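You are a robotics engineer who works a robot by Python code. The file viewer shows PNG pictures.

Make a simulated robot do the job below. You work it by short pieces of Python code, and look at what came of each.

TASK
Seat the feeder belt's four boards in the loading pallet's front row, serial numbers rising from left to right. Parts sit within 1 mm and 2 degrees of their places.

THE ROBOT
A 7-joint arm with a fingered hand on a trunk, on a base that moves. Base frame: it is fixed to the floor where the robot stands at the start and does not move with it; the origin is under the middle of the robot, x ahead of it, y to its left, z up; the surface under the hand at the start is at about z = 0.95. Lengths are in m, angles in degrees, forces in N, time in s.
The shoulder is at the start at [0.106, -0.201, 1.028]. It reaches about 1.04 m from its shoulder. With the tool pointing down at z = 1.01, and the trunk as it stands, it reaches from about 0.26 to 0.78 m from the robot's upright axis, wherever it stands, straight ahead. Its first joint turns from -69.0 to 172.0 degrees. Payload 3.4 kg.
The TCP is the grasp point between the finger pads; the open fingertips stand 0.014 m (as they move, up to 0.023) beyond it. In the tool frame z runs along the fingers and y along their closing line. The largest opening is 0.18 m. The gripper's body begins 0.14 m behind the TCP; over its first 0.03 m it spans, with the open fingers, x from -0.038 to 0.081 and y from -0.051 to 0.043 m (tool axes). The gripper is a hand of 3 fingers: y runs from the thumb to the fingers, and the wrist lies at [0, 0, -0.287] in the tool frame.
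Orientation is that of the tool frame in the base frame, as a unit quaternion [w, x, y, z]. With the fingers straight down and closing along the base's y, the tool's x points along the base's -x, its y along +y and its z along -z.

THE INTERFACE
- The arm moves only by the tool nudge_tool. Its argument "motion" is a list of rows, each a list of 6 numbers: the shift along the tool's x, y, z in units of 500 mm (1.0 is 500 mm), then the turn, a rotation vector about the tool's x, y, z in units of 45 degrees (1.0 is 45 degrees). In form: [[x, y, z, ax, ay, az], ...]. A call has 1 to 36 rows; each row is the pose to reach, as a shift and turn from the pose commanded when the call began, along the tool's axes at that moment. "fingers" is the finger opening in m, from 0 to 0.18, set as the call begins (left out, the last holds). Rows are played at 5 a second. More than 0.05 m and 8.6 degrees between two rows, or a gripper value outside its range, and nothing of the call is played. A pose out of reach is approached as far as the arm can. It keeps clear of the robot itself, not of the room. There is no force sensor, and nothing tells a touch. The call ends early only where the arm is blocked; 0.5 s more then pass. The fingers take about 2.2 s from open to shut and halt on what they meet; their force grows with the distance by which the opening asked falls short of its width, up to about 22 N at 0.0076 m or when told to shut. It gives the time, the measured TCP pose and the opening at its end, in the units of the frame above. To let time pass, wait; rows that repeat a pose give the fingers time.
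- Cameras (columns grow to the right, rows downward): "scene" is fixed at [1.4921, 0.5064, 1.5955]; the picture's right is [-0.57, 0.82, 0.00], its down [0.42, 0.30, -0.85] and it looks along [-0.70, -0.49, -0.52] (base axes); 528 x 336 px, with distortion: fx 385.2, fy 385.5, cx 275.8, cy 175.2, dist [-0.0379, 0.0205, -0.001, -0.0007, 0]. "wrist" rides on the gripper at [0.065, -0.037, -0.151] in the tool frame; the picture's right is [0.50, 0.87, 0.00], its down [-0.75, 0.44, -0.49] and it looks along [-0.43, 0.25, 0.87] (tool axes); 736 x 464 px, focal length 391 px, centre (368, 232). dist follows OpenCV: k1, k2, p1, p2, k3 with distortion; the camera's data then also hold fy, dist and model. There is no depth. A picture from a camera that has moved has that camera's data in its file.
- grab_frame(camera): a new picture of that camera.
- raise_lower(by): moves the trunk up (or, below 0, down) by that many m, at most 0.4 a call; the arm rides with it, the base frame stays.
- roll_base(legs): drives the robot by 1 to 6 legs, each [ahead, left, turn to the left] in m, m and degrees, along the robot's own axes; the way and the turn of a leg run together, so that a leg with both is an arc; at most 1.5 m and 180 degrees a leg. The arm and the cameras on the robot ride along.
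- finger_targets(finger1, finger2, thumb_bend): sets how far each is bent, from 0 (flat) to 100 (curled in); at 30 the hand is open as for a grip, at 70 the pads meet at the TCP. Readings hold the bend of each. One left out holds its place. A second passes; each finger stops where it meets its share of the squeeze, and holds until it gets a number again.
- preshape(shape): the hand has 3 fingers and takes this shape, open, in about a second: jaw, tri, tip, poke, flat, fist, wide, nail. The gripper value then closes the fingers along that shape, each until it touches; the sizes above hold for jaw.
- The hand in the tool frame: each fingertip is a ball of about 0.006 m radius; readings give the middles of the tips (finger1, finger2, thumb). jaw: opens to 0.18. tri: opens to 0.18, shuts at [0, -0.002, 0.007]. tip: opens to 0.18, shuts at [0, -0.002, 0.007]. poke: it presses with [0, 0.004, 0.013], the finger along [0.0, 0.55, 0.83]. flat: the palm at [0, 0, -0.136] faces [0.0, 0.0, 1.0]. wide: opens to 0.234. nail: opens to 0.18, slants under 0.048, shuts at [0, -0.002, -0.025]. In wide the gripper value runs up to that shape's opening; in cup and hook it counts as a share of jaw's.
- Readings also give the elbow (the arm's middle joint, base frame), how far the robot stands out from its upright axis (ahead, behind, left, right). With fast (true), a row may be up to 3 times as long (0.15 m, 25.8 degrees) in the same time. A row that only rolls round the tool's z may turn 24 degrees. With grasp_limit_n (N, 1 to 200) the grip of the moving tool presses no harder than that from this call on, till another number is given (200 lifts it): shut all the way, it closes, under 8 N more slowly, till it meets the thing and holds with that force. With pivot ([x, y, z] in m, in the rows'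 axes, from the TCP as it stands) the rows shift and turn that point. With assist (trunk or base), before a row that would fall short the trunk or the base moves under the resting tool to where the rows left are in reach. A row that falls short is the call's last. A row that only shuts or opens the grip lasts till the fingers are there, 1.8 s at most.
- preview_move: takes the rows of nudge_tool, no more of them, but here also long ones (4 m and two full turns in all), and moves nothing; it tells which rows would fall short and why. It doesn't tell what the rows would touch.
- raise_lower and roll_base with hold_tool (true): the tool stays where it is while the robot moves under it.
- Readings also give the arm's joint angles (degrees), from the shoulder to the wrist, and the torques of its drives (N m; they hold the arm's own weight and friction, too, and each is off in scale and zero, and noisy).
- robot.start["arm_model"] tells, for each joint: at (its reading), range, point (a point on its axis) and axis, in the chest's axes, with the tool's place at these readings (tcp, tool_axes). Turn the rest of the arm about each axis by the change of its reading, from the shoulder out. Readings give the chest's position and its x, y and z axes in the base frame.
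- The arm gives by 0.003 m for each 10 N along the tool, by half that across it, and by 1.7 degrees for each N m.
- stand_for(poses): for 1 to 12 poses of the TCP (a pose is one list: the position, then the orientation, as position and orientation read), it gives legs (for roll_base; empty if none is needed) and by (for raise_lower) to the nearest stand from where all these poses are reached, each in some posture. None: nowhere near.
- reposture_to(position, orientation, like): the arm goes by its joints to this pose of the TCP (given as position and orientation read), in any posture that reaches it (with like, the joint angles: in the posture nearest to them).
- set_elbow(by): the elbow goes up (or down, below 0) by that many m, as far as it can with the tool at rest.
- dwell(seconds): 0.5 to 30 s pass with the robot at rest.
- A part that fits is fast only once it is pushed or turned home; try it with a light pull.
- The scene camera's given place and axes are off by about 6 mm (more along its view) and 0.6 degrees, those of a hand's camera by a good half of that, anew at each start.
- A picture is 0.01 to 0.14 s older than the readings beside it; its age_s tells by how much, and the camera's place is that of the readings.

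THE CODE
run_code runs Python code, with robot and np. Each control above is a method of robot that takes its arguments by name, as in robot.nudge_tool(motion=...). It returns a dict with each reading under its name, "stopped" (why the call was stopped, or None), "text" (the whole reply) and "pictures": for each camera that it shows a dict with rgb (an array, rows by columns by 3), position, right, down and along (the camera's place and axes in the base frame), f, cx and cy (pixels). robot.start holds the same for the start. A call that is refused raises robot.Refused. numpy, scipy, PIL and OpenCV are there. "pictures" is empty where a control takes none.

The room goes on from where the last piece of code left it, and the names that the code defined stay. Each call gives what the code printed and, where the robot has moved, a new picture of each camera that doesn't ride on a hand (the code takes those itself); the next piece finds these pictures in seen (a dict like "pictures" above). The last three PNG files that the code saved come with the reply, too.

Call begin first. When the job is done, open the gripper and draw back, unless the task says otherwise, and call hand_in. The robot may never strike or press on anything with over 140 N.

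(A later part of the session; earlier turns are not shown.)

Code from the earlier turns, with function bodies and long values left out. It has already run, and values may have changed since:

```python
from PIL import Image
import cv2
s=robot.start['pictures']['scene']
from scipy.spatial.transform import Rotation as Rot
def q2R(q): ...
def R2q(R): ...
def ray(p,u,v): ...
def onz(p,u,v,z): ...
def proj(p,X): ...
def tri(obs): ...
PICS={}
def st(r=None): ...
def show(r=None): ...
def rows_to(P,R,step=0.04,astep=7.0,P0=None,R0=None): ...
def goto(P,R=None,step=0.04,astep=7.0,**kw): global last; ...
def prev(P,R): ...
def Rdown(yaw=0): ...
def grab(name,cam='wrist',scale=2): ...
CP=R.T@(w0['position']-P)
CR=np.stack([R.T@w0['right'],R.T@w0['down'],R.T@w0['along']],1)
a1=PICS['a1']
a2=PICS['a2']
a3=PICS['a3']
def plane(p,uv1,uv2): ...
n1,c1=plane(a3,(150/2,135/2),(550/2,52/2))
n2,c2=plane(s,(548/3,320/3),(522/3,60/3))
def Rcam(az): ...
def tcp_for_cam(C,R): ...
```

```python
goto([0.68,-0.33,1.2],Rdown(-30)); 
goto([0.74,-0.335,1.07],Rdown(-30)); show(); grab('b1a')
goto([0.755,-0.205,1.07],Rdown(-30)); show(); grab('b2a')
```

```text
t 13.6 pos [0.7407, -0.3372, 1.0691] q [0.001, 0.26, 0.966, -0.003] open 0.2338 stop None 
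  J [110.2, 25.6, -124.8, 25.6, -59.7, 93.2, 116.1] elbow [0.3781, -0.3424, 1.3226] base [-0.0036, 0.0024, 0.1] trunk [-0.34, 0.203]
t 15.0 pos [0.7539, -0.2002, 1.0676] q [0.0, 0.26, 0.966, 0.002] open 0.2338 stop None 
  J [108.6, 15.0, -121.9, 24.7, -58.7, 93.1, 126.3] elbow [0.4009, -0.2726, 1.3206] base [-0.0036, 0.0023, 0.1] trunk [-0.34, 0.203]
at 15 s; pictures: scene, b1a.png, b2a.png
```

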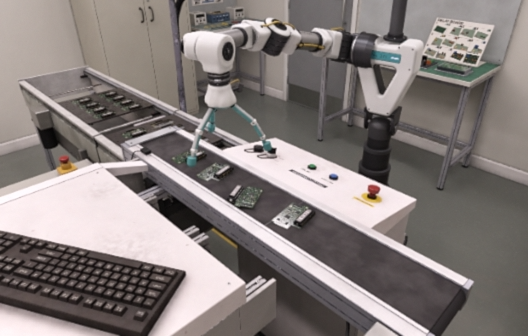

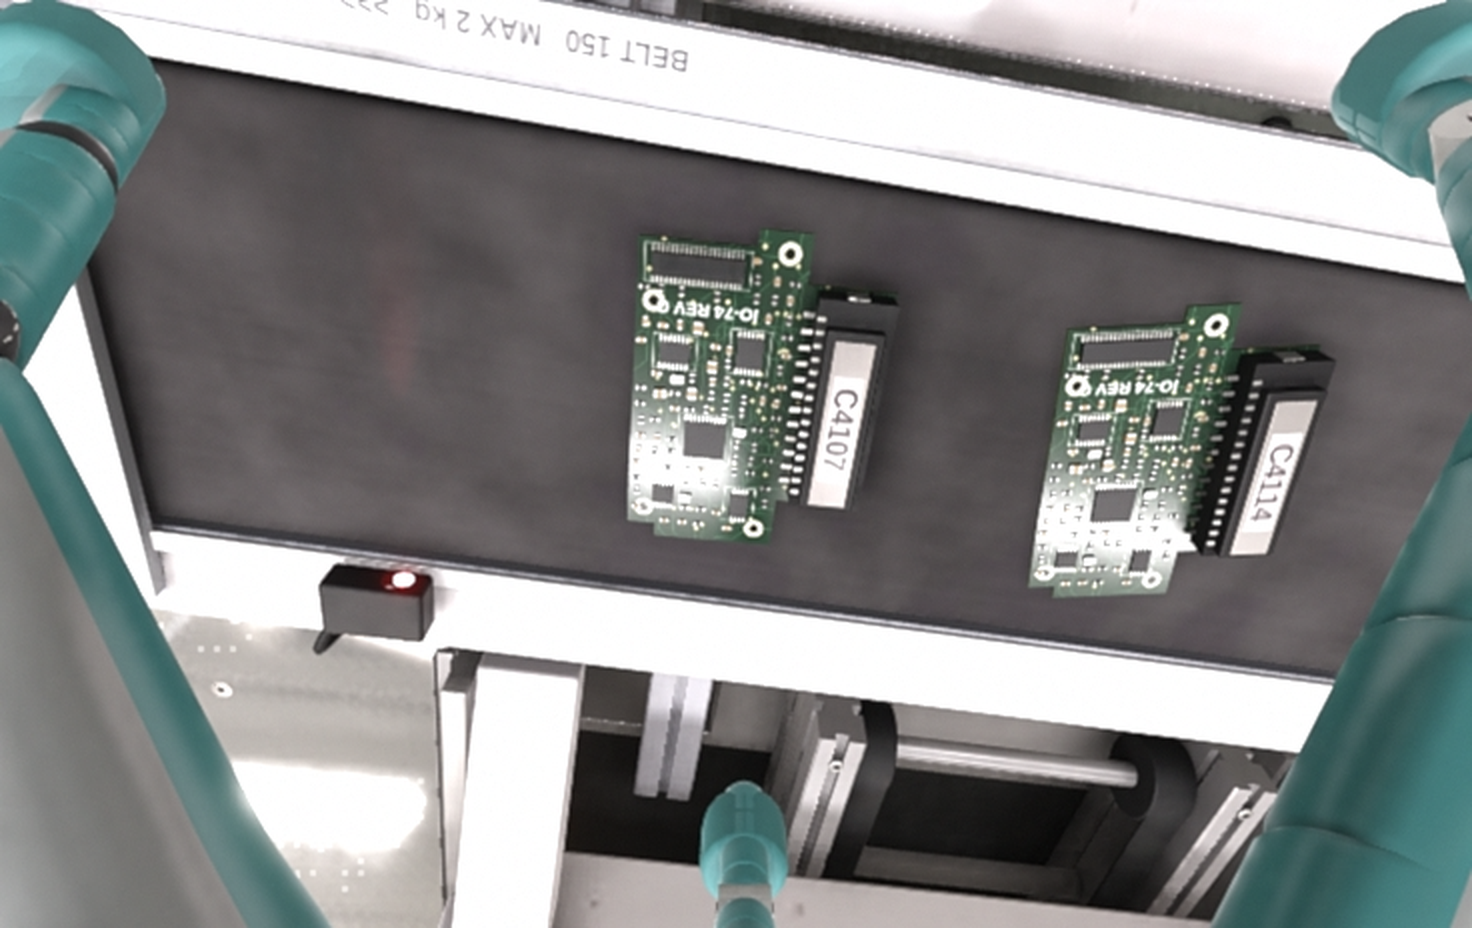

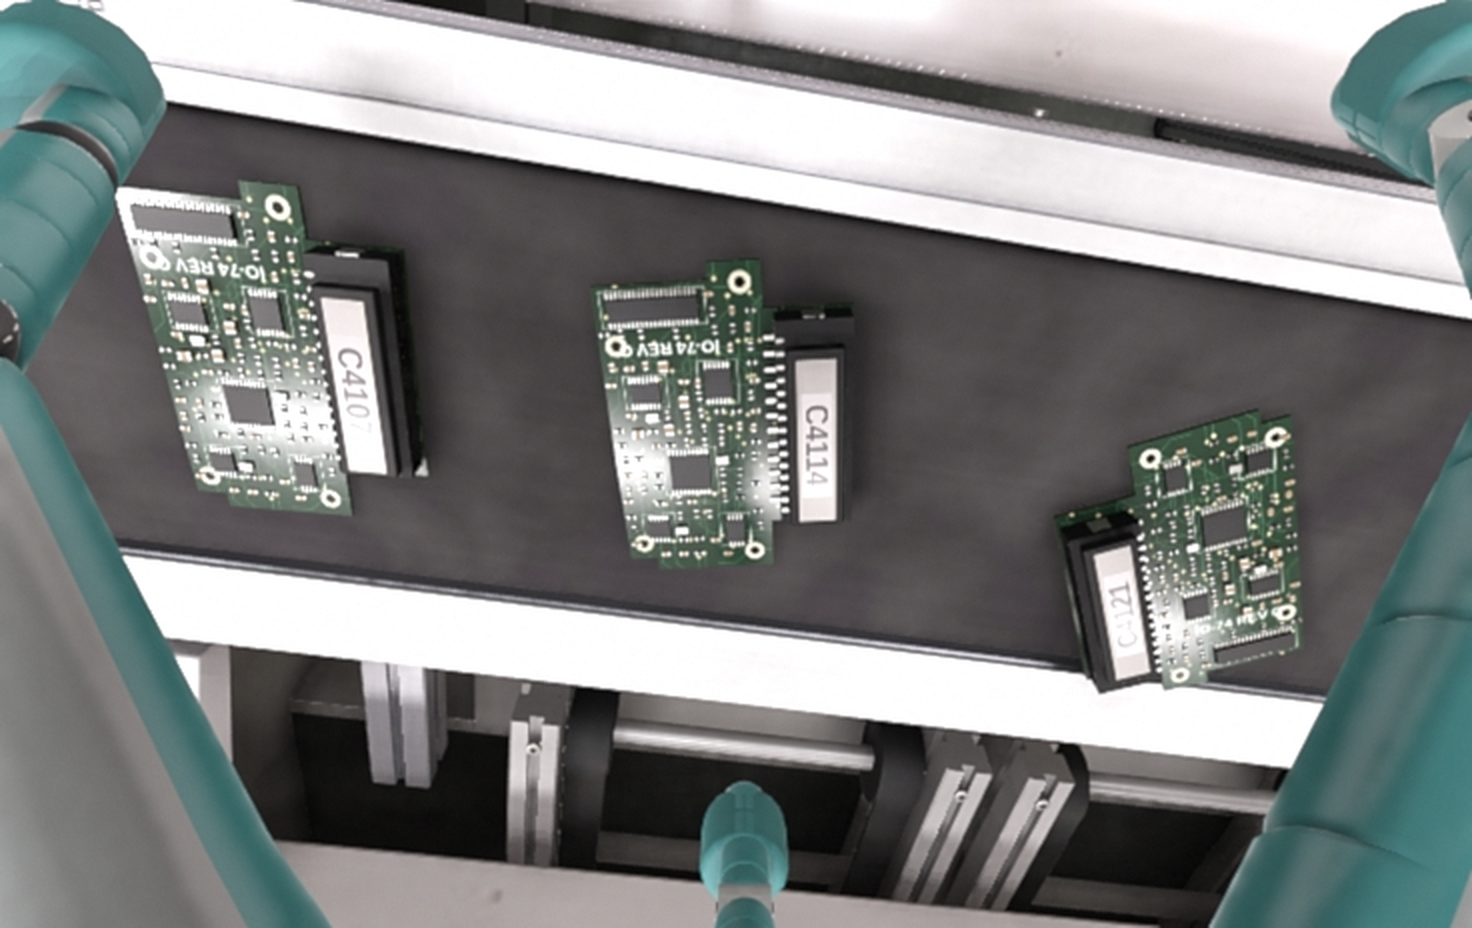

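```python
last=robot.dwell(seconds=1); show()
grab('b2b',scale=0)
goto([0.73,-0.05,1.08],Rdown(-30)); last=robot.dwell(seconds=0.5); show(); grab('b3a')
R=Rot.from_rotvec(np.radians([0,-10,0])).as_matrix()@Rdown(-20)
r=prev([0.75,0.05,1.09],R)
if 'every row' in r['text']:
    goto([0.75,0.05,1.09],R); last=robot.dwell(seconds=0.5); show(); grab('b4a')
```

```text
t 16.0 pos [0.754, -0.1999, 1.0674] q [0.0, 0.26, 0.966, 0.002] open 0.2338 stop None 
  J [108.6, 14.9, -121.9, 24.7, -58.7, 93.1, 126.3] elbow [0.4009, -0.2726, 1.3206] base [-0.0036, 0.0024, 0.1] trunk [-0.34, 0.203]
t 18.0 pos [0.7298, -0.0448, 1.0818] q [-0.003, 0.255, 0.967, -0.002] open 0.2338 stop None 
  J [109.8, 3.6, -118.9, 26.6, -58.0, 94.1, 139.2] elbow [0.405, -0.198, 1.3309] base [-0.0036, 0.0025, 0.1] trunk [-0.34, 0.203]
every row is in reach
fingertips at the last pose, as now bent (base frame): [[0.67, 0.138, 1.087], [0.867, 0.065, 1.123], [0.705, -0.074, 1.092]]
t 19.8 pos [0.7514, 0.0464, 1.0892] q [0.085, 0.176, 0.981, 0.017] open 0.2338 stop None 
  J [110.8, -3.4, -117.7, 27.3, -61.1, 85.0, 137.7] elbow [0.4013, -0.149, 1.3396] base [-0.0036, 0.0024, 0.1] trunk [-0.34, 0.203]
at 20 s; pictures: scene, b3a.png, b4a.png
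```

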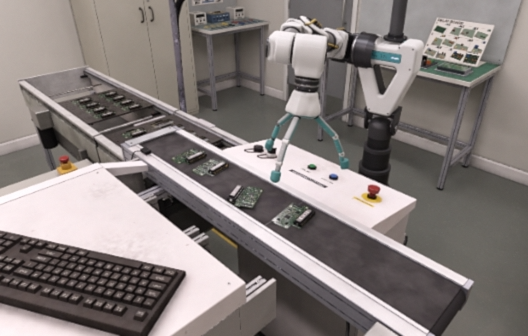

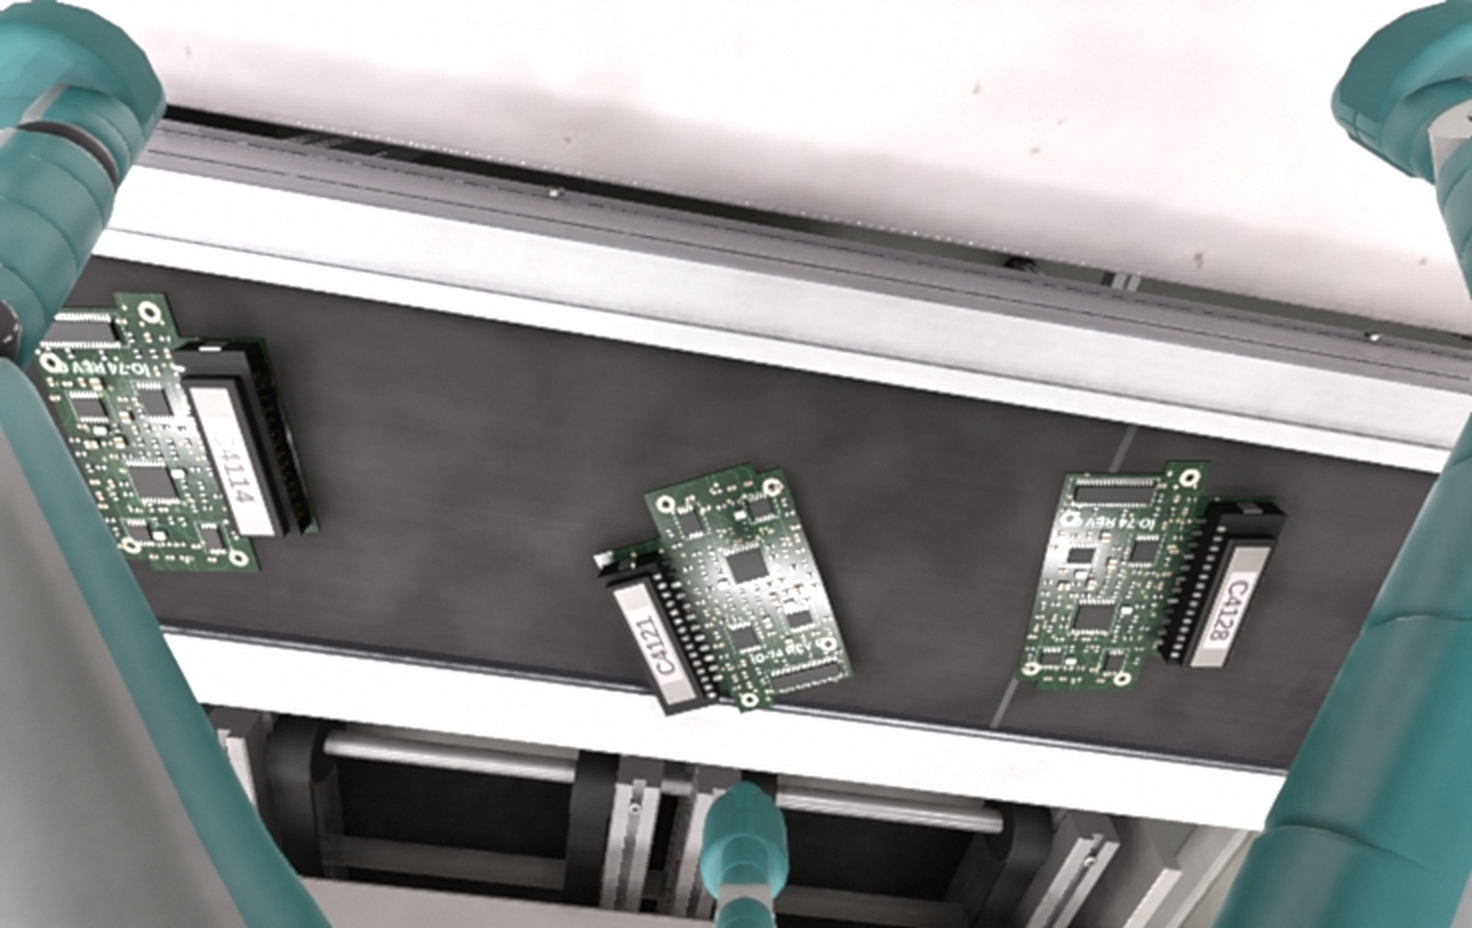

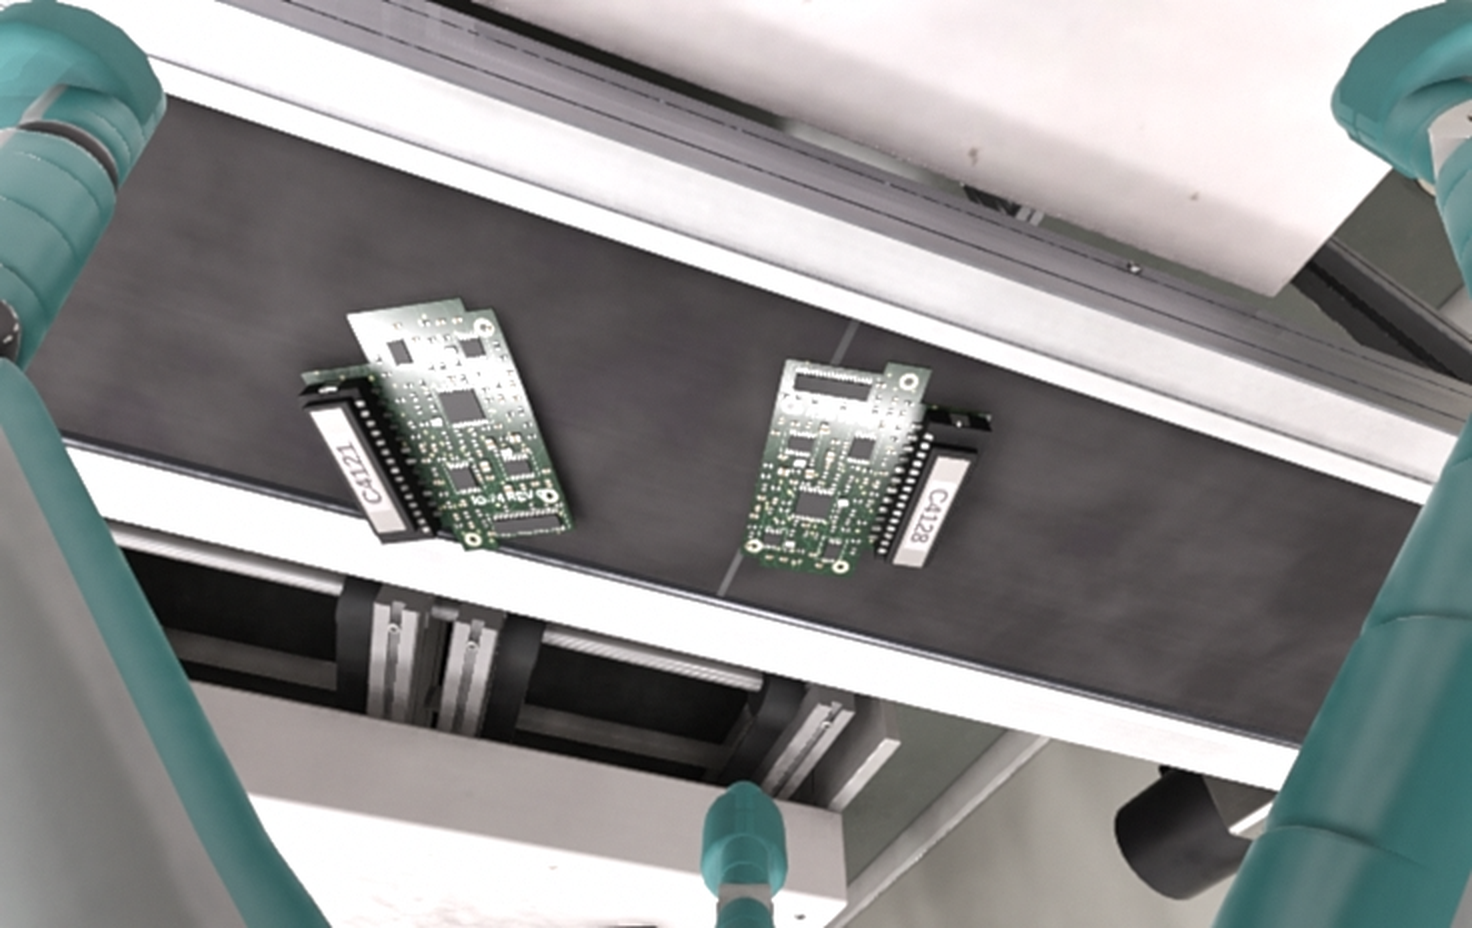

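```python
def view(name,P,R,scale=0):
    global last
    r=robot.preview_move(motion=rows_to(P,R,0.15,25))
    if 'every row' not in r['text']: print(name,r['text'][:250]); return False
    goto(P,R); last=robot.dwell(seconds=0.5); print(name,end=' '); show(); grab(name,scale=scale); return True
goto([0.72,-0.15,1.12],Rdown(-20))
view('c1',[0.745,-0.27,1.08],Rdown(30),2)
view('c2',[0.75,-0.27,1.08],Rdown(90),2)
view('c3',[0.75,-0.27,1.08],Rdown(150),2)
```

```text
c1 t 24.7 pos [0.7427, -0.2689, 1.0832] q [0.002, -0.258, 0.966, 0.0] open 0.2338 stop None 
  J [110.8, 22.3, -118.6, 28.6, -63.7, 94.5, 63.4] elbow [0.3847, -0.3196, 1.3303] base [-0.0036, 0.0024, 0.1] trunk [-0.34, 0.203]
c2 t 28.3 pos [0.7509, -0.2698, 1.0802] q [0.003, 0.707, -0.707, 0.001] open 0.2338 stop None 
  J [108.6, 20.0, -116.1, 22.8, -66.0, 96.1, 0.6] elbow [0.3939, -0.3023, 1.3227] base [-0.0036, 0.0024, 0.1] trunk [-0.34, 0.203]
c3 t 31.1 pos [0.7487, -0.2704, 1.0786] q [-0.001, 0.965, -0.261, -0.002] open 0.2338 stop None 
  J [108.1, 20.4, -113.4, 23.1, -68.0, 96.6, -58.8] elbow [0.3942, -0.3076, 1.3175] base [-0.0036, 0.0024, 0.1] trunk [-0.34, 0.203]
at 31 s; pictures: scene, c1.png, c2.png, c3.png
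```

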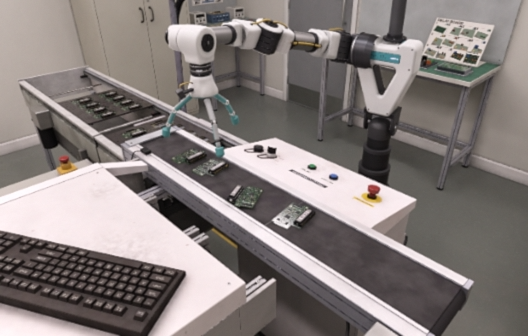

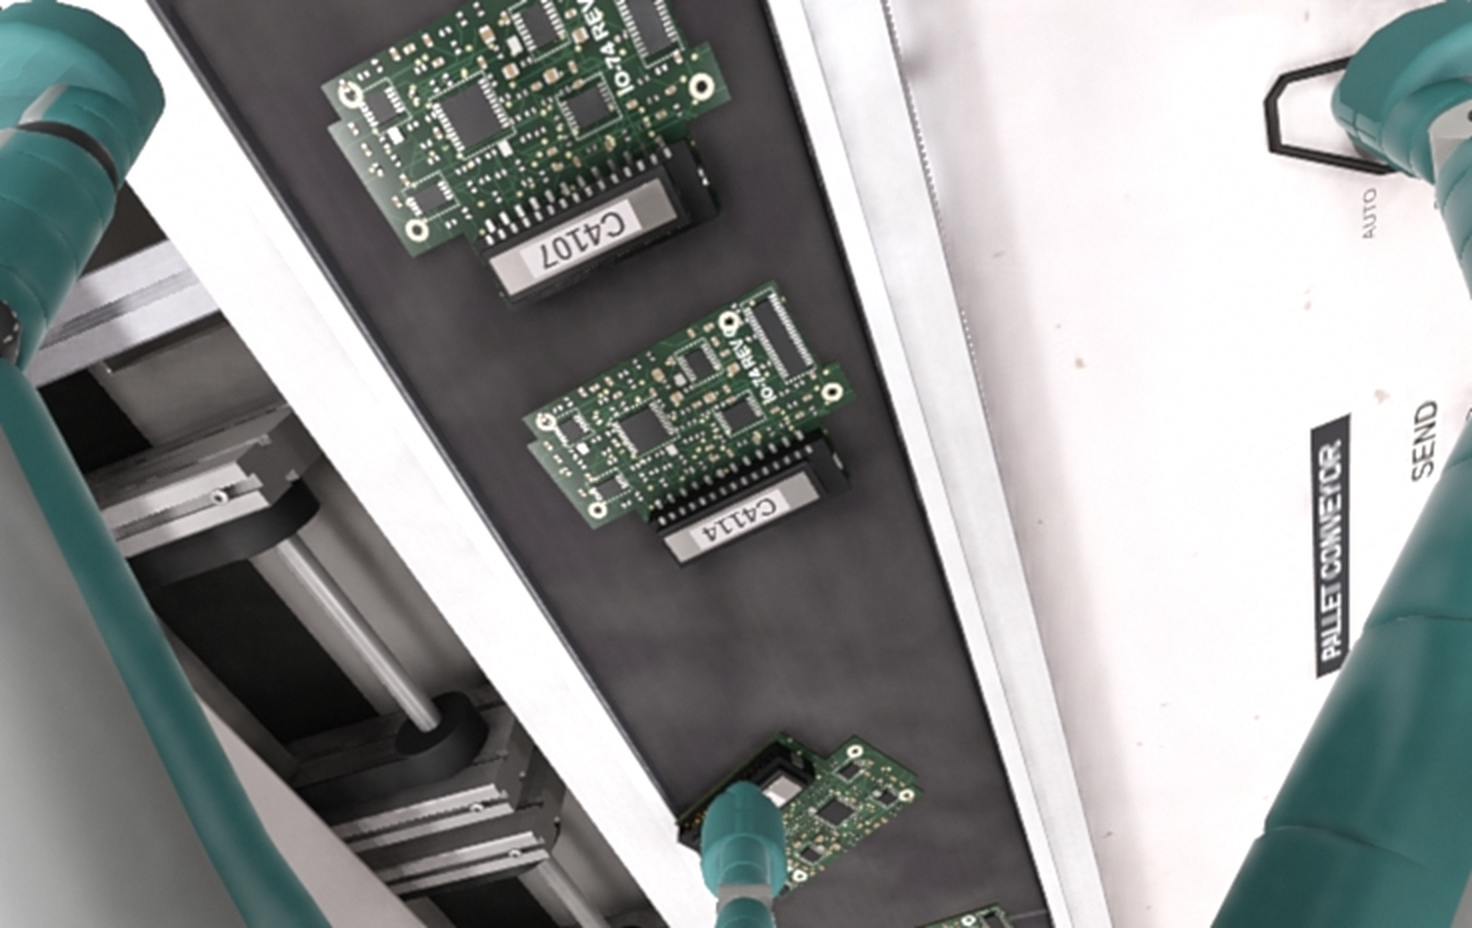

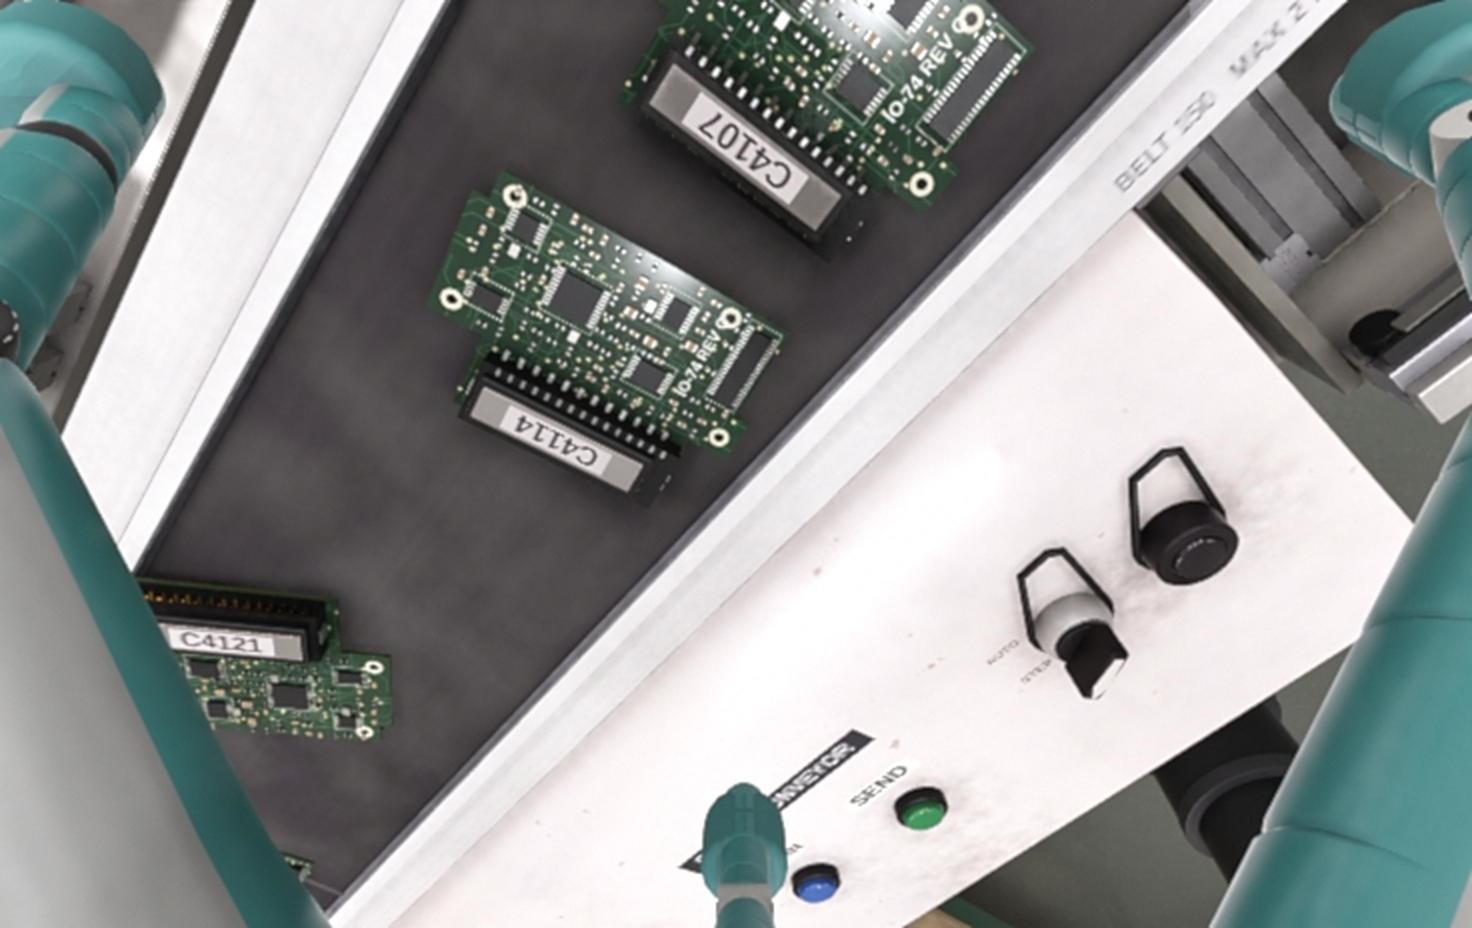

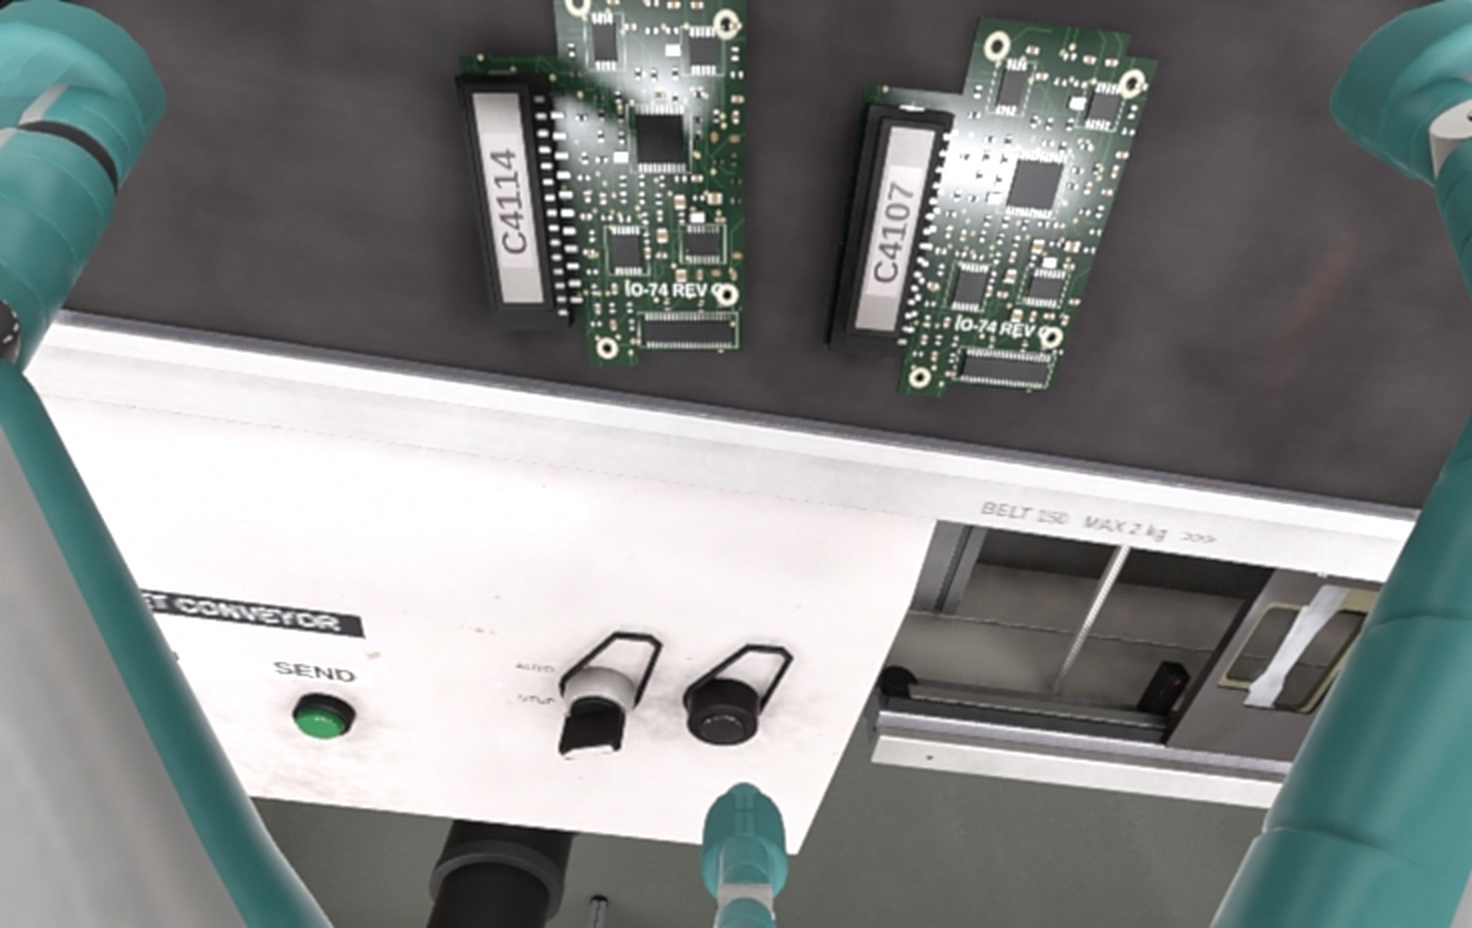

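```python
from scipy.optimize import least_squares, minimize
from scipy.ndimage import map_coordinates, gaussian_filter
def samp(img,uv):  # uv in edge coords
    return map_coordinates(img,[uv[...,1]-0.5,uv[...,0]-0.5],order=1,mode='nearest')
def gray(p): return p['rgb'].astype(float).mean(2)
def ring_refine(p,u,v,z=1.0,ex=None,ey=None,X=None,search=0.0012):
    if X is None: X=onz(p,u,v,z)
    ex=np.array([1.,0,0]) if ex is None else ex; ey=np.array([0,1.,0]) if ey is None else ey
    g=p['rgb'][...,0].astype(float)
    xs=np.arange(-0.0036,0.00361,0.0002); gx,gy=np.meshgrid(xs,xs); rr=np.hypot(gx,gy); m=rr<0.0036
    gx,gy,rr=gx[m],gy[m],rr[m]
    T=1/(1+np.exp(-(rr-0.0013)/0.0003))*1/(1+np.exp((rr-0.0029)/0.0003)); T=T-T.mean(); T/=np.linalg.norm(T)
    def f(d):
        I=samp(g,proj(p,X+np.outer(gx+d[0]*1e-3,ex)+np.outer(gy+d[1]*1e-3,ey))); I=I-I.mean(); return -(I@T)/(np.linalg.norm(I)+1e-9)
    ss=np.arange(-search,search+1e-9,0.0004)*1e3
    d0=min(((a,b) for a in ss for b in ss),key=f)
    o=minimize(f,d0,method='Nelder-Mead',options=dict(xatol=0.005,fatol=1e-5,initial_simplex=np.array([d0,np.add(d0,[.2,0]),np.add(d0,[0,.2])])))
    return proj(p,X+ex*o.x[0]*1e-3+ey*o.x[1]*1e-3)[0],-o.fun
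raw={'b1a':{'1A':(790,253),'1B':(653,300),'1C':(643,506),'1D':(753,528),'2A':(1216,324),'2B':(1076,385),'2C':(1045,573),'2D':(1152,580)},
'b2b':{'1A':(277,207),'1B':(151,257),'1C':(210,476),'1D':(331,497),'2A':(739,281),'2B':(615,346),'2C':(644,543),'2D':(755,550),'3D':(1150,459),'3C':(1275,437),'3B':(1285,611),'3A':(1180,675)},
'b3a':{'2A':(149,312),'2B':(50,362),'2C':(131,546),'2D':(238,558),'3D':(666,504),'3C':(772,487),'3B':(828,644),'3A':(750,699),'4A':(1189,478),'4B':(1071,518),'4C':(1031,668),'4D':(1122,679)},
'b4a':{'3C':(484,326),'3B':(548,495),'3A':(473,539),'4A':(908,381),'4C':(754,546),'4D':(841,567)},
'c1':{'1A':(701,86),'1C':(350,94),'1D':(417,230),'2A':(832,392),'2B':(729,321),'2C':(546,421),'2D':(598,510),'3D':(855,751),'3C':(906,795),'3B':(799,876)},
'c2':{'1A':(921,184),'1B':(972,19),'2A':(718,437),'2B':(731,317),'2C':(514,195),'2D':(452,298),'3D':(374,667),'3C':(365,733)},
'c3':{'1A':(919,377),'1B':(1052,337),'1C':(1131,82),'1D':(997,45),'2A':(607,348),'2B':(727,294),'2C':(726,24)}}
OBS=[]
for n,d in raw.items():
    for k,(u,v) in d.items():
        uv,sc=ring_refine(PICS[n],u/2,v/2,0.998); 
        if sc>0.5: OBS.append((n,k,uv))
        else: print('weak',n,k,sc)
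keys=sorted({k for _,k,_ in OBS})
def corr(p,x):
    # correct the camera by x: shift (camera axes, m) and rotvec (camera axes)
    C=np.stack([p['right'],p['down'],p['along']],1); C2=C@Rot.from_rotvec(x[3:6]).as_matrix()
    q=dict(p); q['position']=p['position']+C@x[:3]; q['right'],q['down'],q['along']=C2.T
    if len(x)>6: q['f']=p['f']*(1+x[6])
    return q
X0={k:tri([(PICS[n],*uv) for n,kk,uv in OBS if kk==k])[0] for k in keys}
def res(x):
    pts=dict(zip(keys,x[7:].reshape(-1,3))); cams={n:corr(PICS[n],x[:7]) for n in raw}
    return np.concatenate([proj(cams[n],pts[k])[0]-uv for n,k,uv in OBS]+[x[:3]/0.003*0.4,x[3:6]/0.006*0.4,x[6:7]/0.003*0.4])
x0=np.concatenate([np.zeros(7)]+[X0[k] for k in keys]); print('rms0',res(x0).std())
o=least_squares(res,x0,x_scale=1e-3); print('rms',o.fun.std(),o.x[:3]*1e3,np.degrees(o.x[3:6]),o.x[6])
cov=np.linalg.inv(o.jac.T@o.jac)*o.fun.var(); print(np.sqrt(np.diag(cov))[:7])
HE=o.x[:7]; PT=dict(zip(keys,o.x[7:].reshape(-1,3)))
for k in keys: print(k,PT[k])
for b in '1234': print([round(np.linalg.norm(PT[b+i]-PT[b+j])*1e3,2) for i,j in ('AB','AC','AD','BC','BD','CD')])
rr=o.fun[:2*len(OBS)].reshape(-1,2)
for n in raw: 
    m=[i for i,ob in enumerate(OBS) if ob[0]==n]; print(n,rr[m].mean(0),rr[m].std(0))
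```

```text
weak b2b 2A 0.09034800861220262
weak b2b 2B 0.3341191245893946
weak b2b 2C 0.04496191627136087
weak b2b 2D 0.23083078552396155
rms0 8.427546105503621
rms 5.559102291731664 [  7.9695  28.6124 -23.8523] [ 2.174  -2.9921 -0.7541] 0.026908174141386115
code15:46: RuntimeWarning: invalid value encountered in sqrt
  cov=np.linalg.inv(o.jac.T@o.jac)*o.fun.var(); print(np.sqrt(np.diag(cov))[:7])
[0.0038 0.0092 0.0157 0.0203 0.0147 0.0063 0.0348]
1A [ 0.7253 -0.3212  1.044 ]
1B [ 0.7369 -0.357   1.0459]
1C [ 0.802  -0.3648  1.0458]
1D [ 0.8107 -0.3311  1.0436]
2A [ 0.7365 -0.2251  1.0481]
2B [ 0.752  -0.2601  1.0504]
2C [ 0.8165 -0.2604  1.0482]
2D [ 0.8231 -0.2234  1.0447]
3A [ 0.8929 -0.0481  1.0278]
3B [ 0.8659 -0.0179  1.0251]
3C [ 0.7971 -0.0407  1.0285]
3D [ 0.8036 -0.0769  1.0312]
4A [0.8002 0.1072 1.0108]
4B [-31.2972 -22.6676  55.8808]
4C [0.8849 0.0649 1.0162]
4D [0.8931 0.1033 1.0115]
[np.float64(37.66), np.float64(88.25), np.float64(86.03), np.float64(65.6), np.float64(78.32), np.float64(34.87)]
[np.float64(38.29), np.float64(87.38), np.float64(86.66), np.float64(64.48), np.float64(80.16), np.float64(37.73)]
[np.float64(40.64), np.float64(96.14), np.float64(93.93), np.float64(72.55), np.float64(86.01), np.float64(36.86)]
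[np.float64(67525.17), np.float64(94.78), np.float64(92.91), np.float64(67546.79), np.float64(67567.48), np.float64(39.58)]
b1a [-5.0424 -3.1238] [13.416   5.3628]
b2b [0.8723 0.2732] [2.5584 2.3123]
b3a [-1.9054  0.5358] [1.7903 2.1155]
b4a [ 0.4474 -0.6896] [0.7748 1.4799]
c1 [4.522  5.0314] [2.3959 5.1427]
c2 [ 0.0443 -0.0807] [2.7284 6.8926]
c3 [ 1.2265 -3.4076] [6.2204 1.2298]
at 31 s; pictures: none, as the robot has not moved
```

```python
Image.fromarray(np.vstack([PICS['b2a']['rgb'],PICS['b2b']['rgb']])).save('c.png')
sc=robot.grab_frame(camera='scene')['pictures']['scene']
Image.fromarray(np.vstack([s['rgb'][120:250,140:340],sc['rgb'][120:250,140:340]])).resize((1000,1300),Image.BICUBIC).save('d.png')
for n,d in raw.items():
    print(n,{k:np.round(onz(PICS[n],u/2,v/2,0.998)[:2],4).tolist() for k,(u,v) in d.items() if k[1] in 'AC'})
```

```text
b1a {'1A': [0.7212, -0.3212], '1C': [0.8061, -0.3679], '2A': [0.7422, -0.1945], '2C': [0.834, -0.2274]}
b2b {'1A': [0.7216, -0.3242], '1C': [0.8061, -0.3704], '2A': [0.7424, -0.1987], '2C': [0.8332, -0.2312], '3C': [0.7931, -0.0285], '3A': [0.8955, -0.0302]}
b3a {'2A': [0.7329, -0.2282], '2C': [0.8218, -0.2666], '3C': [0.7946, -0.0324], '3A': [0.8967, -0.0384], '4A': [0.7898, 0.1124], '4C': [0.8785, 0.0744]}
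b4a {'3C': [0.7936, -0.0346], '3A': [0.8964, -0.0428], '4A': [0.7888, 0.1097], '4C': [0.8781, 0.0722]}
c1 {'1A': [0.7207, -0.3256], '1C': [0.8047, -0.3721], '2A': [0.7308, -0.2264], '2C': [0.8187, -0.265], '3C': [0.7919, -0.0299]}
c2 {'1A': [0.7208, -0.3277], '2A': [0.7311, -0.2279], '2C': [0.8203, -0.2667], '3C': [0.7913, -0.0304]}
c3 {'1A': [0.7227, -0.3277], '1C': [0.8078, -0.3747], '2A': [0.7328, -0.2282], '2C': [0.8218, -0.2667]}
at 31 s; pictures: c.png, d.png
```

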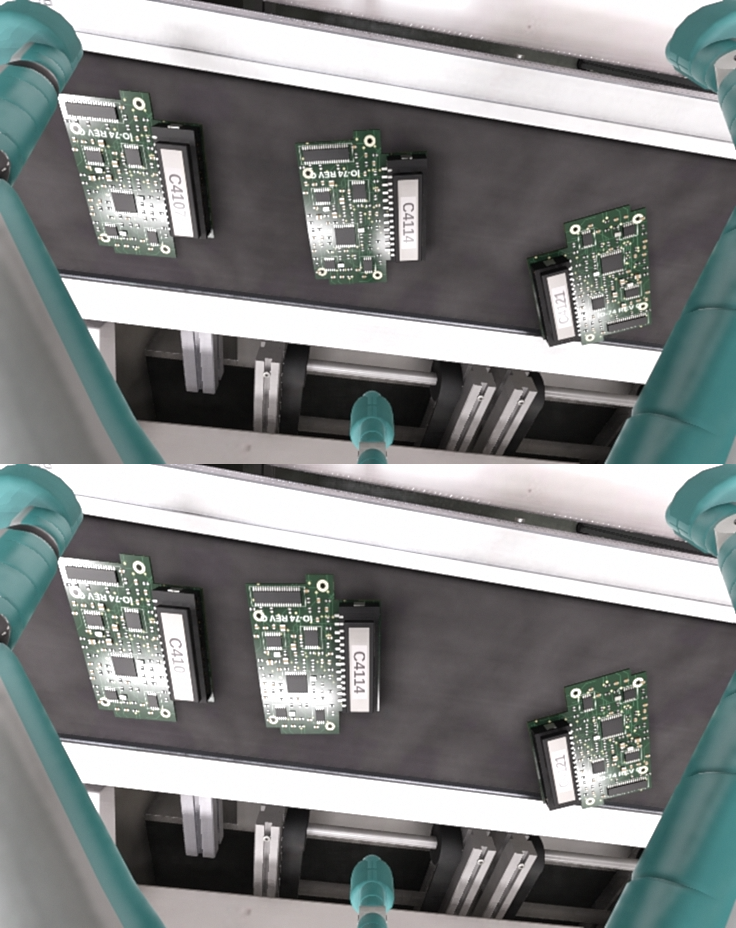

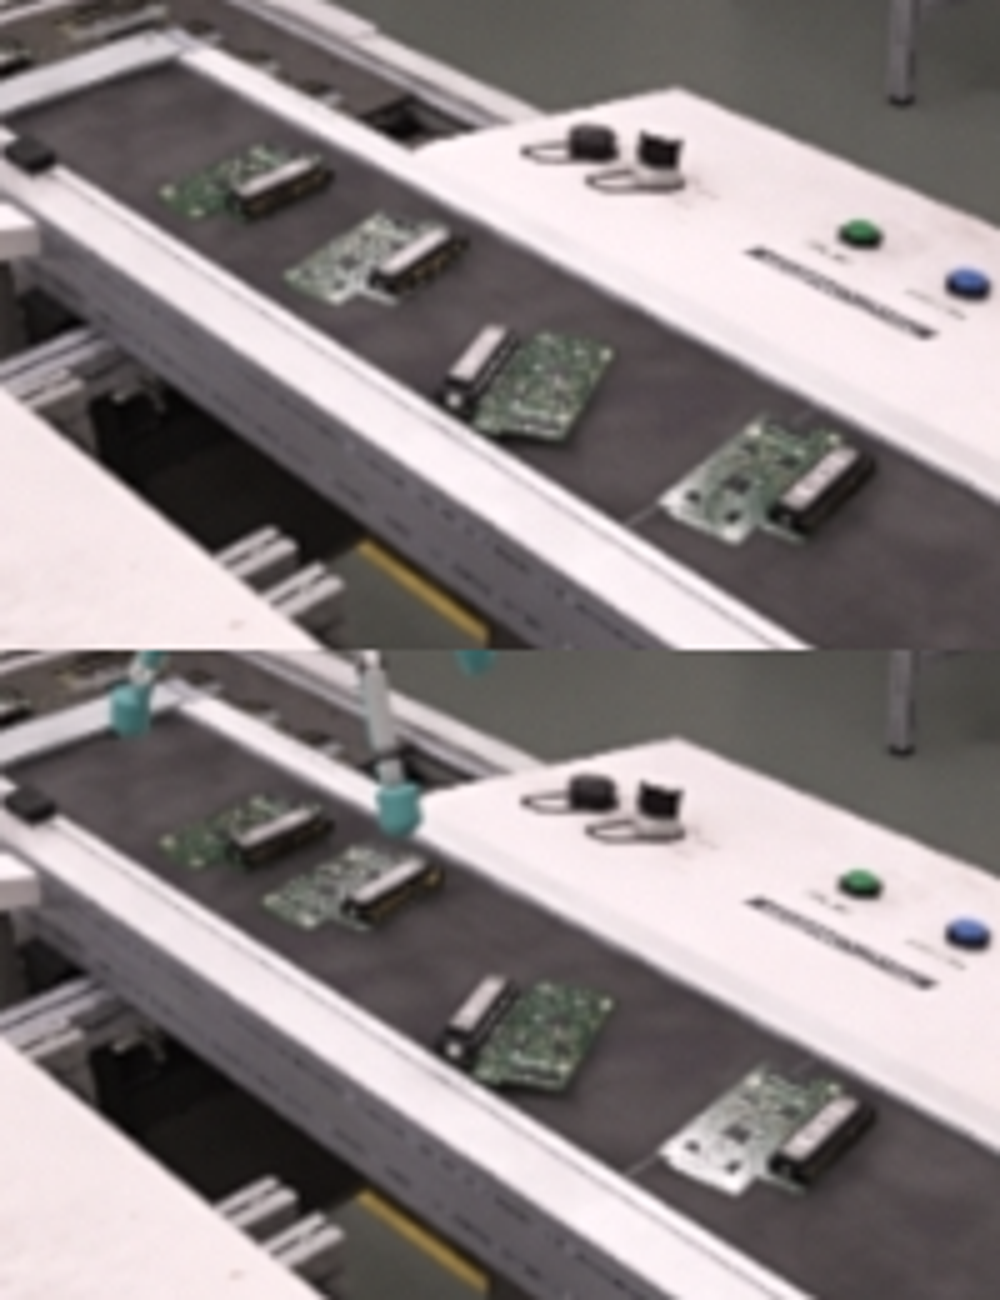

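```python
raw['b1a']={k:v for k,v in raw['b1a'].items() if k[0]=='1'}
raw['b2b'].update({'2A':(322*2,(585-464)*2),'2B':(259*2,(616-464)*2),'2C':(274*2,(720-464)*2),'2D':(330*2,(726-464)*2)})
view('c4',[0.74,-0.30,1.06],Rdown(60)); view('c5',[0.745,-0.29,1.06],Rdown(0)); view('c6',[0.745,-0.29,1.13],Rdown(-40))
OBS=[]
for n,d in raw.items():
    for k,(u,v) in d.items():
        uv,sc=ring_refine(PICS[n],u/2,v/2,0.998); 
        if sc>0.5 and k!='4B': OBS.append((n,k,uv))
        else: print('weak',n,k,sc)
def BA(OBS,sig=0.25):
    keys=sorted({k for _,k,_ in OBS}); names=sorted({n for n,_,_ in OBS})
    X0={k:tri([(PICS[n],*uv) for n,kk,uv in OBS if kk==k])[0] for k in keys}
    def res(x):
        pts=dict(zip(keys,x[7:].reshape(-1,3))); cams={n:corr(PICS[n],x[:7]) for n in names}
        return np.concatenate([proj(cams[n],pts[k])[0]-uv for n,k,uv in OBS]+[x[:3]/0.003*sig,x[3:6]/0.006*sig,x[6:7]/0.003*sig])
    x0=np.concatenate([np.zeros(7)]+[X0[k] for k in keys]); print('rms0',res(x0).std())
    o=least_squares(res,x0,x_scale=1e-3); print('rms',o.fun.std(),o.x[:3]*1e3,np.degrees(o.x[3:6]),o.x[6])
    cov=np.linalg.inv(o.jac.T@o.jac)*o.fun.var(); print(np.sqrt(np.diag(cov))[:7])
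    rr=o.fun[:2*len(OBS)].reshape(-1,2)
    for n in names: 
        m=[i for i,ob in enumerate(OBS) if ob[0]==n]; print(n,len(m),rr[m].mean(0),rr[m].std(0))
    return o.x[:7],dict(zip(keys,o.x[7:].reshape(-1,3)))
HE,PT=BA(OBS)
for n in ('c4','c5','c6'):
    q=corr(PICS[n],HE)
    for k in PT:
        uv=proj(q,PT[k])[0]
        if 10<uv[0]<726 and 10<uv[1]<454:
            uv2,sc=ring_refine(q,0,0,X=PT[k],search=0.002)
            if sc>0.6: OBS.append((n,k,uv2))
HE,PT=BA(OBS)
for k in PT: print(k,PT[k])
for b in '123': print([float(round(np.linalg.norm(PT[b+i]-PT[b+j])*1e3,2)) for i,j in ('AB','AC','AD','BC','BD','CD')])
```

```text
c4 t 34.7 pos [0.7391, -0.2988, 1.0591] q [0.001, -0.502, 0.865, 0.001] open 0.2338 stop None 
  J [106.8, 26.0, -112.8, 30.0, -69.5, 93.1, 31.7] elbow [0.3812, -0.3436, 1.3186] base [-0.0036, 0.0024, 0.1] trunk [-0.347, 0.195]
c5 t 37.5 pos [0.7479, -0.2899, 1.0621] q [0.002, 0.0, 1.0, -0.001] open 0.2338 stop None 
  J [106.3, 23.4, -113.4, 26.4, -68.9, 93.6, 91.1] elbow [0.3861, -0.3282, 1.3179] base [-0.0036, 0.0024, 0.1] trunk [-0.347, 0.195]
c6 t 39.7 pos [0.743, -0.2892, 1.129] q [-0.002, 0.34, 0.94, 0.002] open 0.2338 stop None 
  J [110.2, 19.8, -113.7, 18.3, -68.3, 100.7, 126.9] elbow [0.3888, -0.3029, 1.3466] base [-0.0036, 0.0024, 0.1] trunk [-0.347, 0.195]
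weak b3a 4B 0.6407179952266281
rms0 2.1500932207567627
rms 0.5346801081386655 [-2.1298  0.3582  2.092 ] [-0.2451 -0.1186  0.1669] -2.3395179781273007e-05
[0.0004 0.001  0.0018 0.0022 0.0014 0.0007 0.0046]
b1a 4 [-0.7795 -0.1823] [0.0692 0.1248]
b2b 12 [-0.554   0.4857] [0.3022 0.2314]
b3a 11 [ 0.1201 -0.2973] [0.1686 0.0979]
b4a 6 [-0.0274  0.0947] [0.0358 0.1017]
c1 10 [0.979  0.2863] [0.3697 0.1718]
c2 8 [0.0248 0.0922] [0.3288 0.5007]
c3 7 [-0.0353 -0.8941] [0.3701 0.3594]
rms0 2.0964702783970215
rms 0.7626435239538634 [-1.4331  2.8143  0.4799] [-0.0117 -0.1947  0.0377] -0.003963154645924426
[0.0004 0.0012 0.0022 0.002  0.0014 0.0008 0.0045]
b1a 4 [-0.9808  0.6895] [0.1168 0.0915]
b2b 12 [-0.7777  0.7256] [0.3837 0.1838]
b3a 11 [-0.0516 -0.4899] [0.1594 0.1902]
b4a 6 [0.0524 0.1642] [0.0788 0.2206]
c1 10 [0.4797 0.8474] [0.252  0.1737]
c2 8 [-0.6689  0.2267] [0.4793 0.5333]
c3 7 [-0.6    -1.0818] [0.3179 0.1301]
c4 10 [ 1.5422 -1.2668] [0.2373 0.2562]
c5 8 [0.3685 0.6121] [0.2412 0.2049]
c6 9 [ 0.0526 -0.2143] [0.1434 0.2765]
1A [ 0.723  -0.3241  1.0046]
1B [ 0.7361 -0.3627  1.0047]
1C [ 0.8058 -0.3697  1.005 ]
1D [ 0.8145 -0.3336  1.0048]
2A [ 0.7331 -0.2269  1.0047]
2B [ 0.7498 -0.2641  1.0046]
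2C [ 0.8199 -0.2646  1.005 ]
2D [ 0.8254 -0.2275  1.0047]
3A [ 0.8872 -0.0414  1.0112]
3B [ 0.8595 -0.0119  1.0095]
3C [ 0.7931 -0.0351  1.0056]
3D [ 0.8007 -0.0716  1.005 ]
4A [0.7891 0.1068 1.0046]
4C [0.876  0.0696 1.005 ]
4D [0.8814 0.1066 1.0049]
[40.78, 94.53, 92.0, 70.02, 83.59, 37.11]
[40.82, 94.59, 92.29, 70.04, 83.96, 37.42]
[40.59, 94.46, 91.82, 70.39, 83.89, 37.25]
at 40 s; pictures: scene
```

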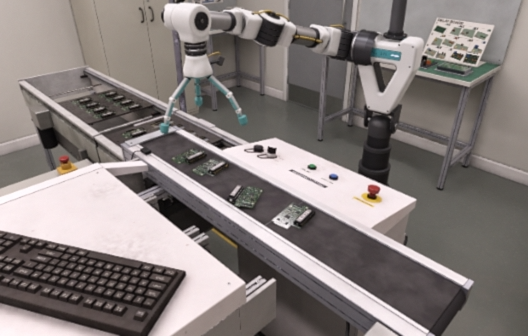

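```python
def BA2(OBS,sig=0.15,sp=0.0004,sr=0.0015):
    keys=sorted({k for _,k,_ in OBS}); names=sorted({n for n,_,_ in OBS}); nk=len(keys)*3
    X0={k:tri([(PICS[n],*uv) for n,kk,uv in OBS if kk==k])[0] for k in keys}
    def cams_(x):
        e=x[7+nk:].reshape(-1,6); return {n:corr(corr(PICS[n],e[i]),x[:7]) for i,n in enumerate(names)}
    def res(x):
        pts=dict(zip(keys,x[7:7+nk].reshape(-1,3))); cams=cams_(x); e=x[7+nk:].reshape(-1,6)
        return np.concatenate([proj(cams[n],pts[k])[0]-uv for n,k,uv in OBS]+[x[:3]/0.003*sig,x[3:6]/0.006*sig,x[6:7]/0.002*sig,e[:,:3].ravel()/sp*sig,e[:,3:].ravel()/sr*sig])
    x0=np.concatenate([np.zeros(7)]+[X0[k] for k in keys]+[np.zeros(6*len(names))])
    o=least_squares(res,x0,x_scale=1e-3); print('rms',o.fun[:2*len(OBS)].std(),o.x[:3]*1e3,np.degrees(o.x[3:6]),o.x[6])
    cov=np.linalg.inv(o.jac.T@o.jac)*sig**2; print(np.sqrt(np.diag(cov))[:7])
    e=o.x[7+nk:].reshape(-1,6)
    for i,n in enumerate(names): print(n,np.round(e[i,:3]*1e3,2),np.round(np.degrees(e[i,3:]),2))
    return o.x[:7],dict(zip(keys,o.x[7:7+nk].reshape(-1,3))),cams_(o.x)
HE,PT,CAMS=BA2(OBS)
for k in PT: print(k,PT[k])
for b in '123': print([float(round(np.linalg.norm(PT[b+i]-PT[b+j])*1e3,2)) for i,j in ('AB','AC','AD','BC','BD','CD')])
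for n in PICS:
    P,R=PICS[n]['tcp']; print(n,R.T@(PICS[n]['position']-P))
def ortho(p,O,ex,ey,xr,yr,res=0.0001,order=3):
    xs=np.arange(xr[0],xr[1],res)+res/2; ys=np.arange(yr[1],yr[0],-res)-res/2
    gx,gy=np.meshgrid(xs,ys); X=O+gx[...,None]*ex+gy[...,None]*ey
    uv=proj(p,X.reshape(-1,3)).reshape(*gx.shape,2).astype(np.float32)-0.5
    return cv2.remap(p['rgb'],uv[...,0],uv[...,1],cv2.INTER_CUBIC)
def grid(im,xr,yr,res=0.0001,step=0.01):
    im=np.ascontiguousarray(im)
    for x in np.arange(np.ceil(xr[0]/step)*step,xr[1],step):
        c=int(round((x-xr[0])/res)); cv2.line(im,(c,0),(c,12),(255,255,0),1); cv2.putText(im,'%d'%round(x*1e3),(c-10,26),0,0.45,(255,255,0),1)
    for y in np.arange(np.ceil(yr[0]/step)*step,yr[1],step):
        c=int(round((yr[1]-y)/res)); cv2.line(im,(0,c),(12,c),(255,255,0),1); cv2.putText(im,'%d'%round(y*1e3),(14,c+4),0,0.45,(255,255,0),1)
    return im
ex=PT['2C']-PT['2B']; ex[2]=0; ex/=np.linalg.norm(ex); ey=np.cross([0,0,1],ex); O=PT['2B']
xr=(-0.03,0.09);yr=(-0.015,0.075)
for n,f in (('c1','c'),('c2','d'),('c4','e')):
    im=ortho(CAMS[n],O,ex,ey,xr,yr); im=(255*(im/255.)**0.6).astype(np.uint8)
    Image.fromarray(grid(im,xr,yr)).save(f+'.png')
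```

```text
rms 0.05984675041449496 [-1.2785  2.3974  1.1355] [ 0.054  -0.2517  0.0227] -0.0008798495229101201
[0.0003 0.0012 0.0021 0.0011 0.0011 0.0015 0.0015]
b1a [-0.32  0.32  0.18] [-0.07 -0.07  0.  ]
b2b [-0.43  0.43 -0.37] [-0.04  0.01  0.  ]
b3a [-0.14 -0.08 -0.03] [ 0.05  0.03 -0.04]
b4a [ 0.04 -0.08  0.13] [ 0.02  0.02 -0.02]
c1 [ 0.44  0.55 -0.65] [-0.03 -0.02 -0.05]
c2 [-0.3  -0.24  0.95] [-0.02 -0.05  0.02]
c3 [-0.09 -0.59  0.4 ] [ 0.08  0.01 -0.01]
c4 [ 0.44 -0.64  0.37] [ 0.05  0.08 -0.02]
c5 [ 0.14  0.36 -0.43] [-0.04  0.01  0.05]
c6 [ 0.2   0.   -0.52] [-0.01 -0.02  0.07]
1A [ 0.7232 -0.3242  1.0033]
1B [ 0.7363 -0.3628  1.0034]
1C [ 0.806  -0.3699  1.0036]
1D [ 0.8147 -0.3338  1.0034]
2A [ 0.7333 -0.2269  1.0033]
2B [ 0.75   -0.2641  1.0033]
2C [ 0.8201 -0.2645  1.0034]
2D [ 0.8254 -0.2276  1.0033]
3A [ 0.8878 -0.0414  1.0092]
3B [ 0.8596 -0.0119  1.0081]
3C [ 0.7933 -0.0352  1.0039]
3D [ 0.8008 -0.0717  1.0035]
4A [0.789  0.1067 1.0029]
4C [0.876  0.0695 1.003 ]
4D [0.8812 0.1064 1.0029]
[40.77, 94.55, 92.01, 70.02, 83.62, 37.21]
[40.8, 94.59, 92.08, 70.07, 83.74, 37.29]
[40.8, 94.81, 92.23, 70.36, 83.93, 37.29]
a1 [ 0.0652 -0.0388 -0.1503]
a2 [ 0.0659 -0.038  -0.1506]
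a3 [ 0.0642 -0.0371 -0.1532]
b1a [ 0.066  -0.0377 -0.1511]
b2a [ 0.0657 -0.0378 -0.1504]
b2b [ 0.0655 -0.0378 -0.1504]
b3a [ 0.0659 -0.0386 -0.151 ]
b4a [ 0.0657 -0.0385 -0.1521]
c1 [ 0.0652 -0.0373 -0.1506]
c2 [ 0.0659 -0.0356 -0.1514]
c3 [ 0.0636 -0.0376 -0.152 ]
c4 [ 0.065  -0.0383 -0.1529]
c5 [ 0.0663 -0.0376 -0.1501]
c6 [ 0.0659 -0.0388 -0.1509]
at 40 s; pictures: c.png, d.png, e.png
```

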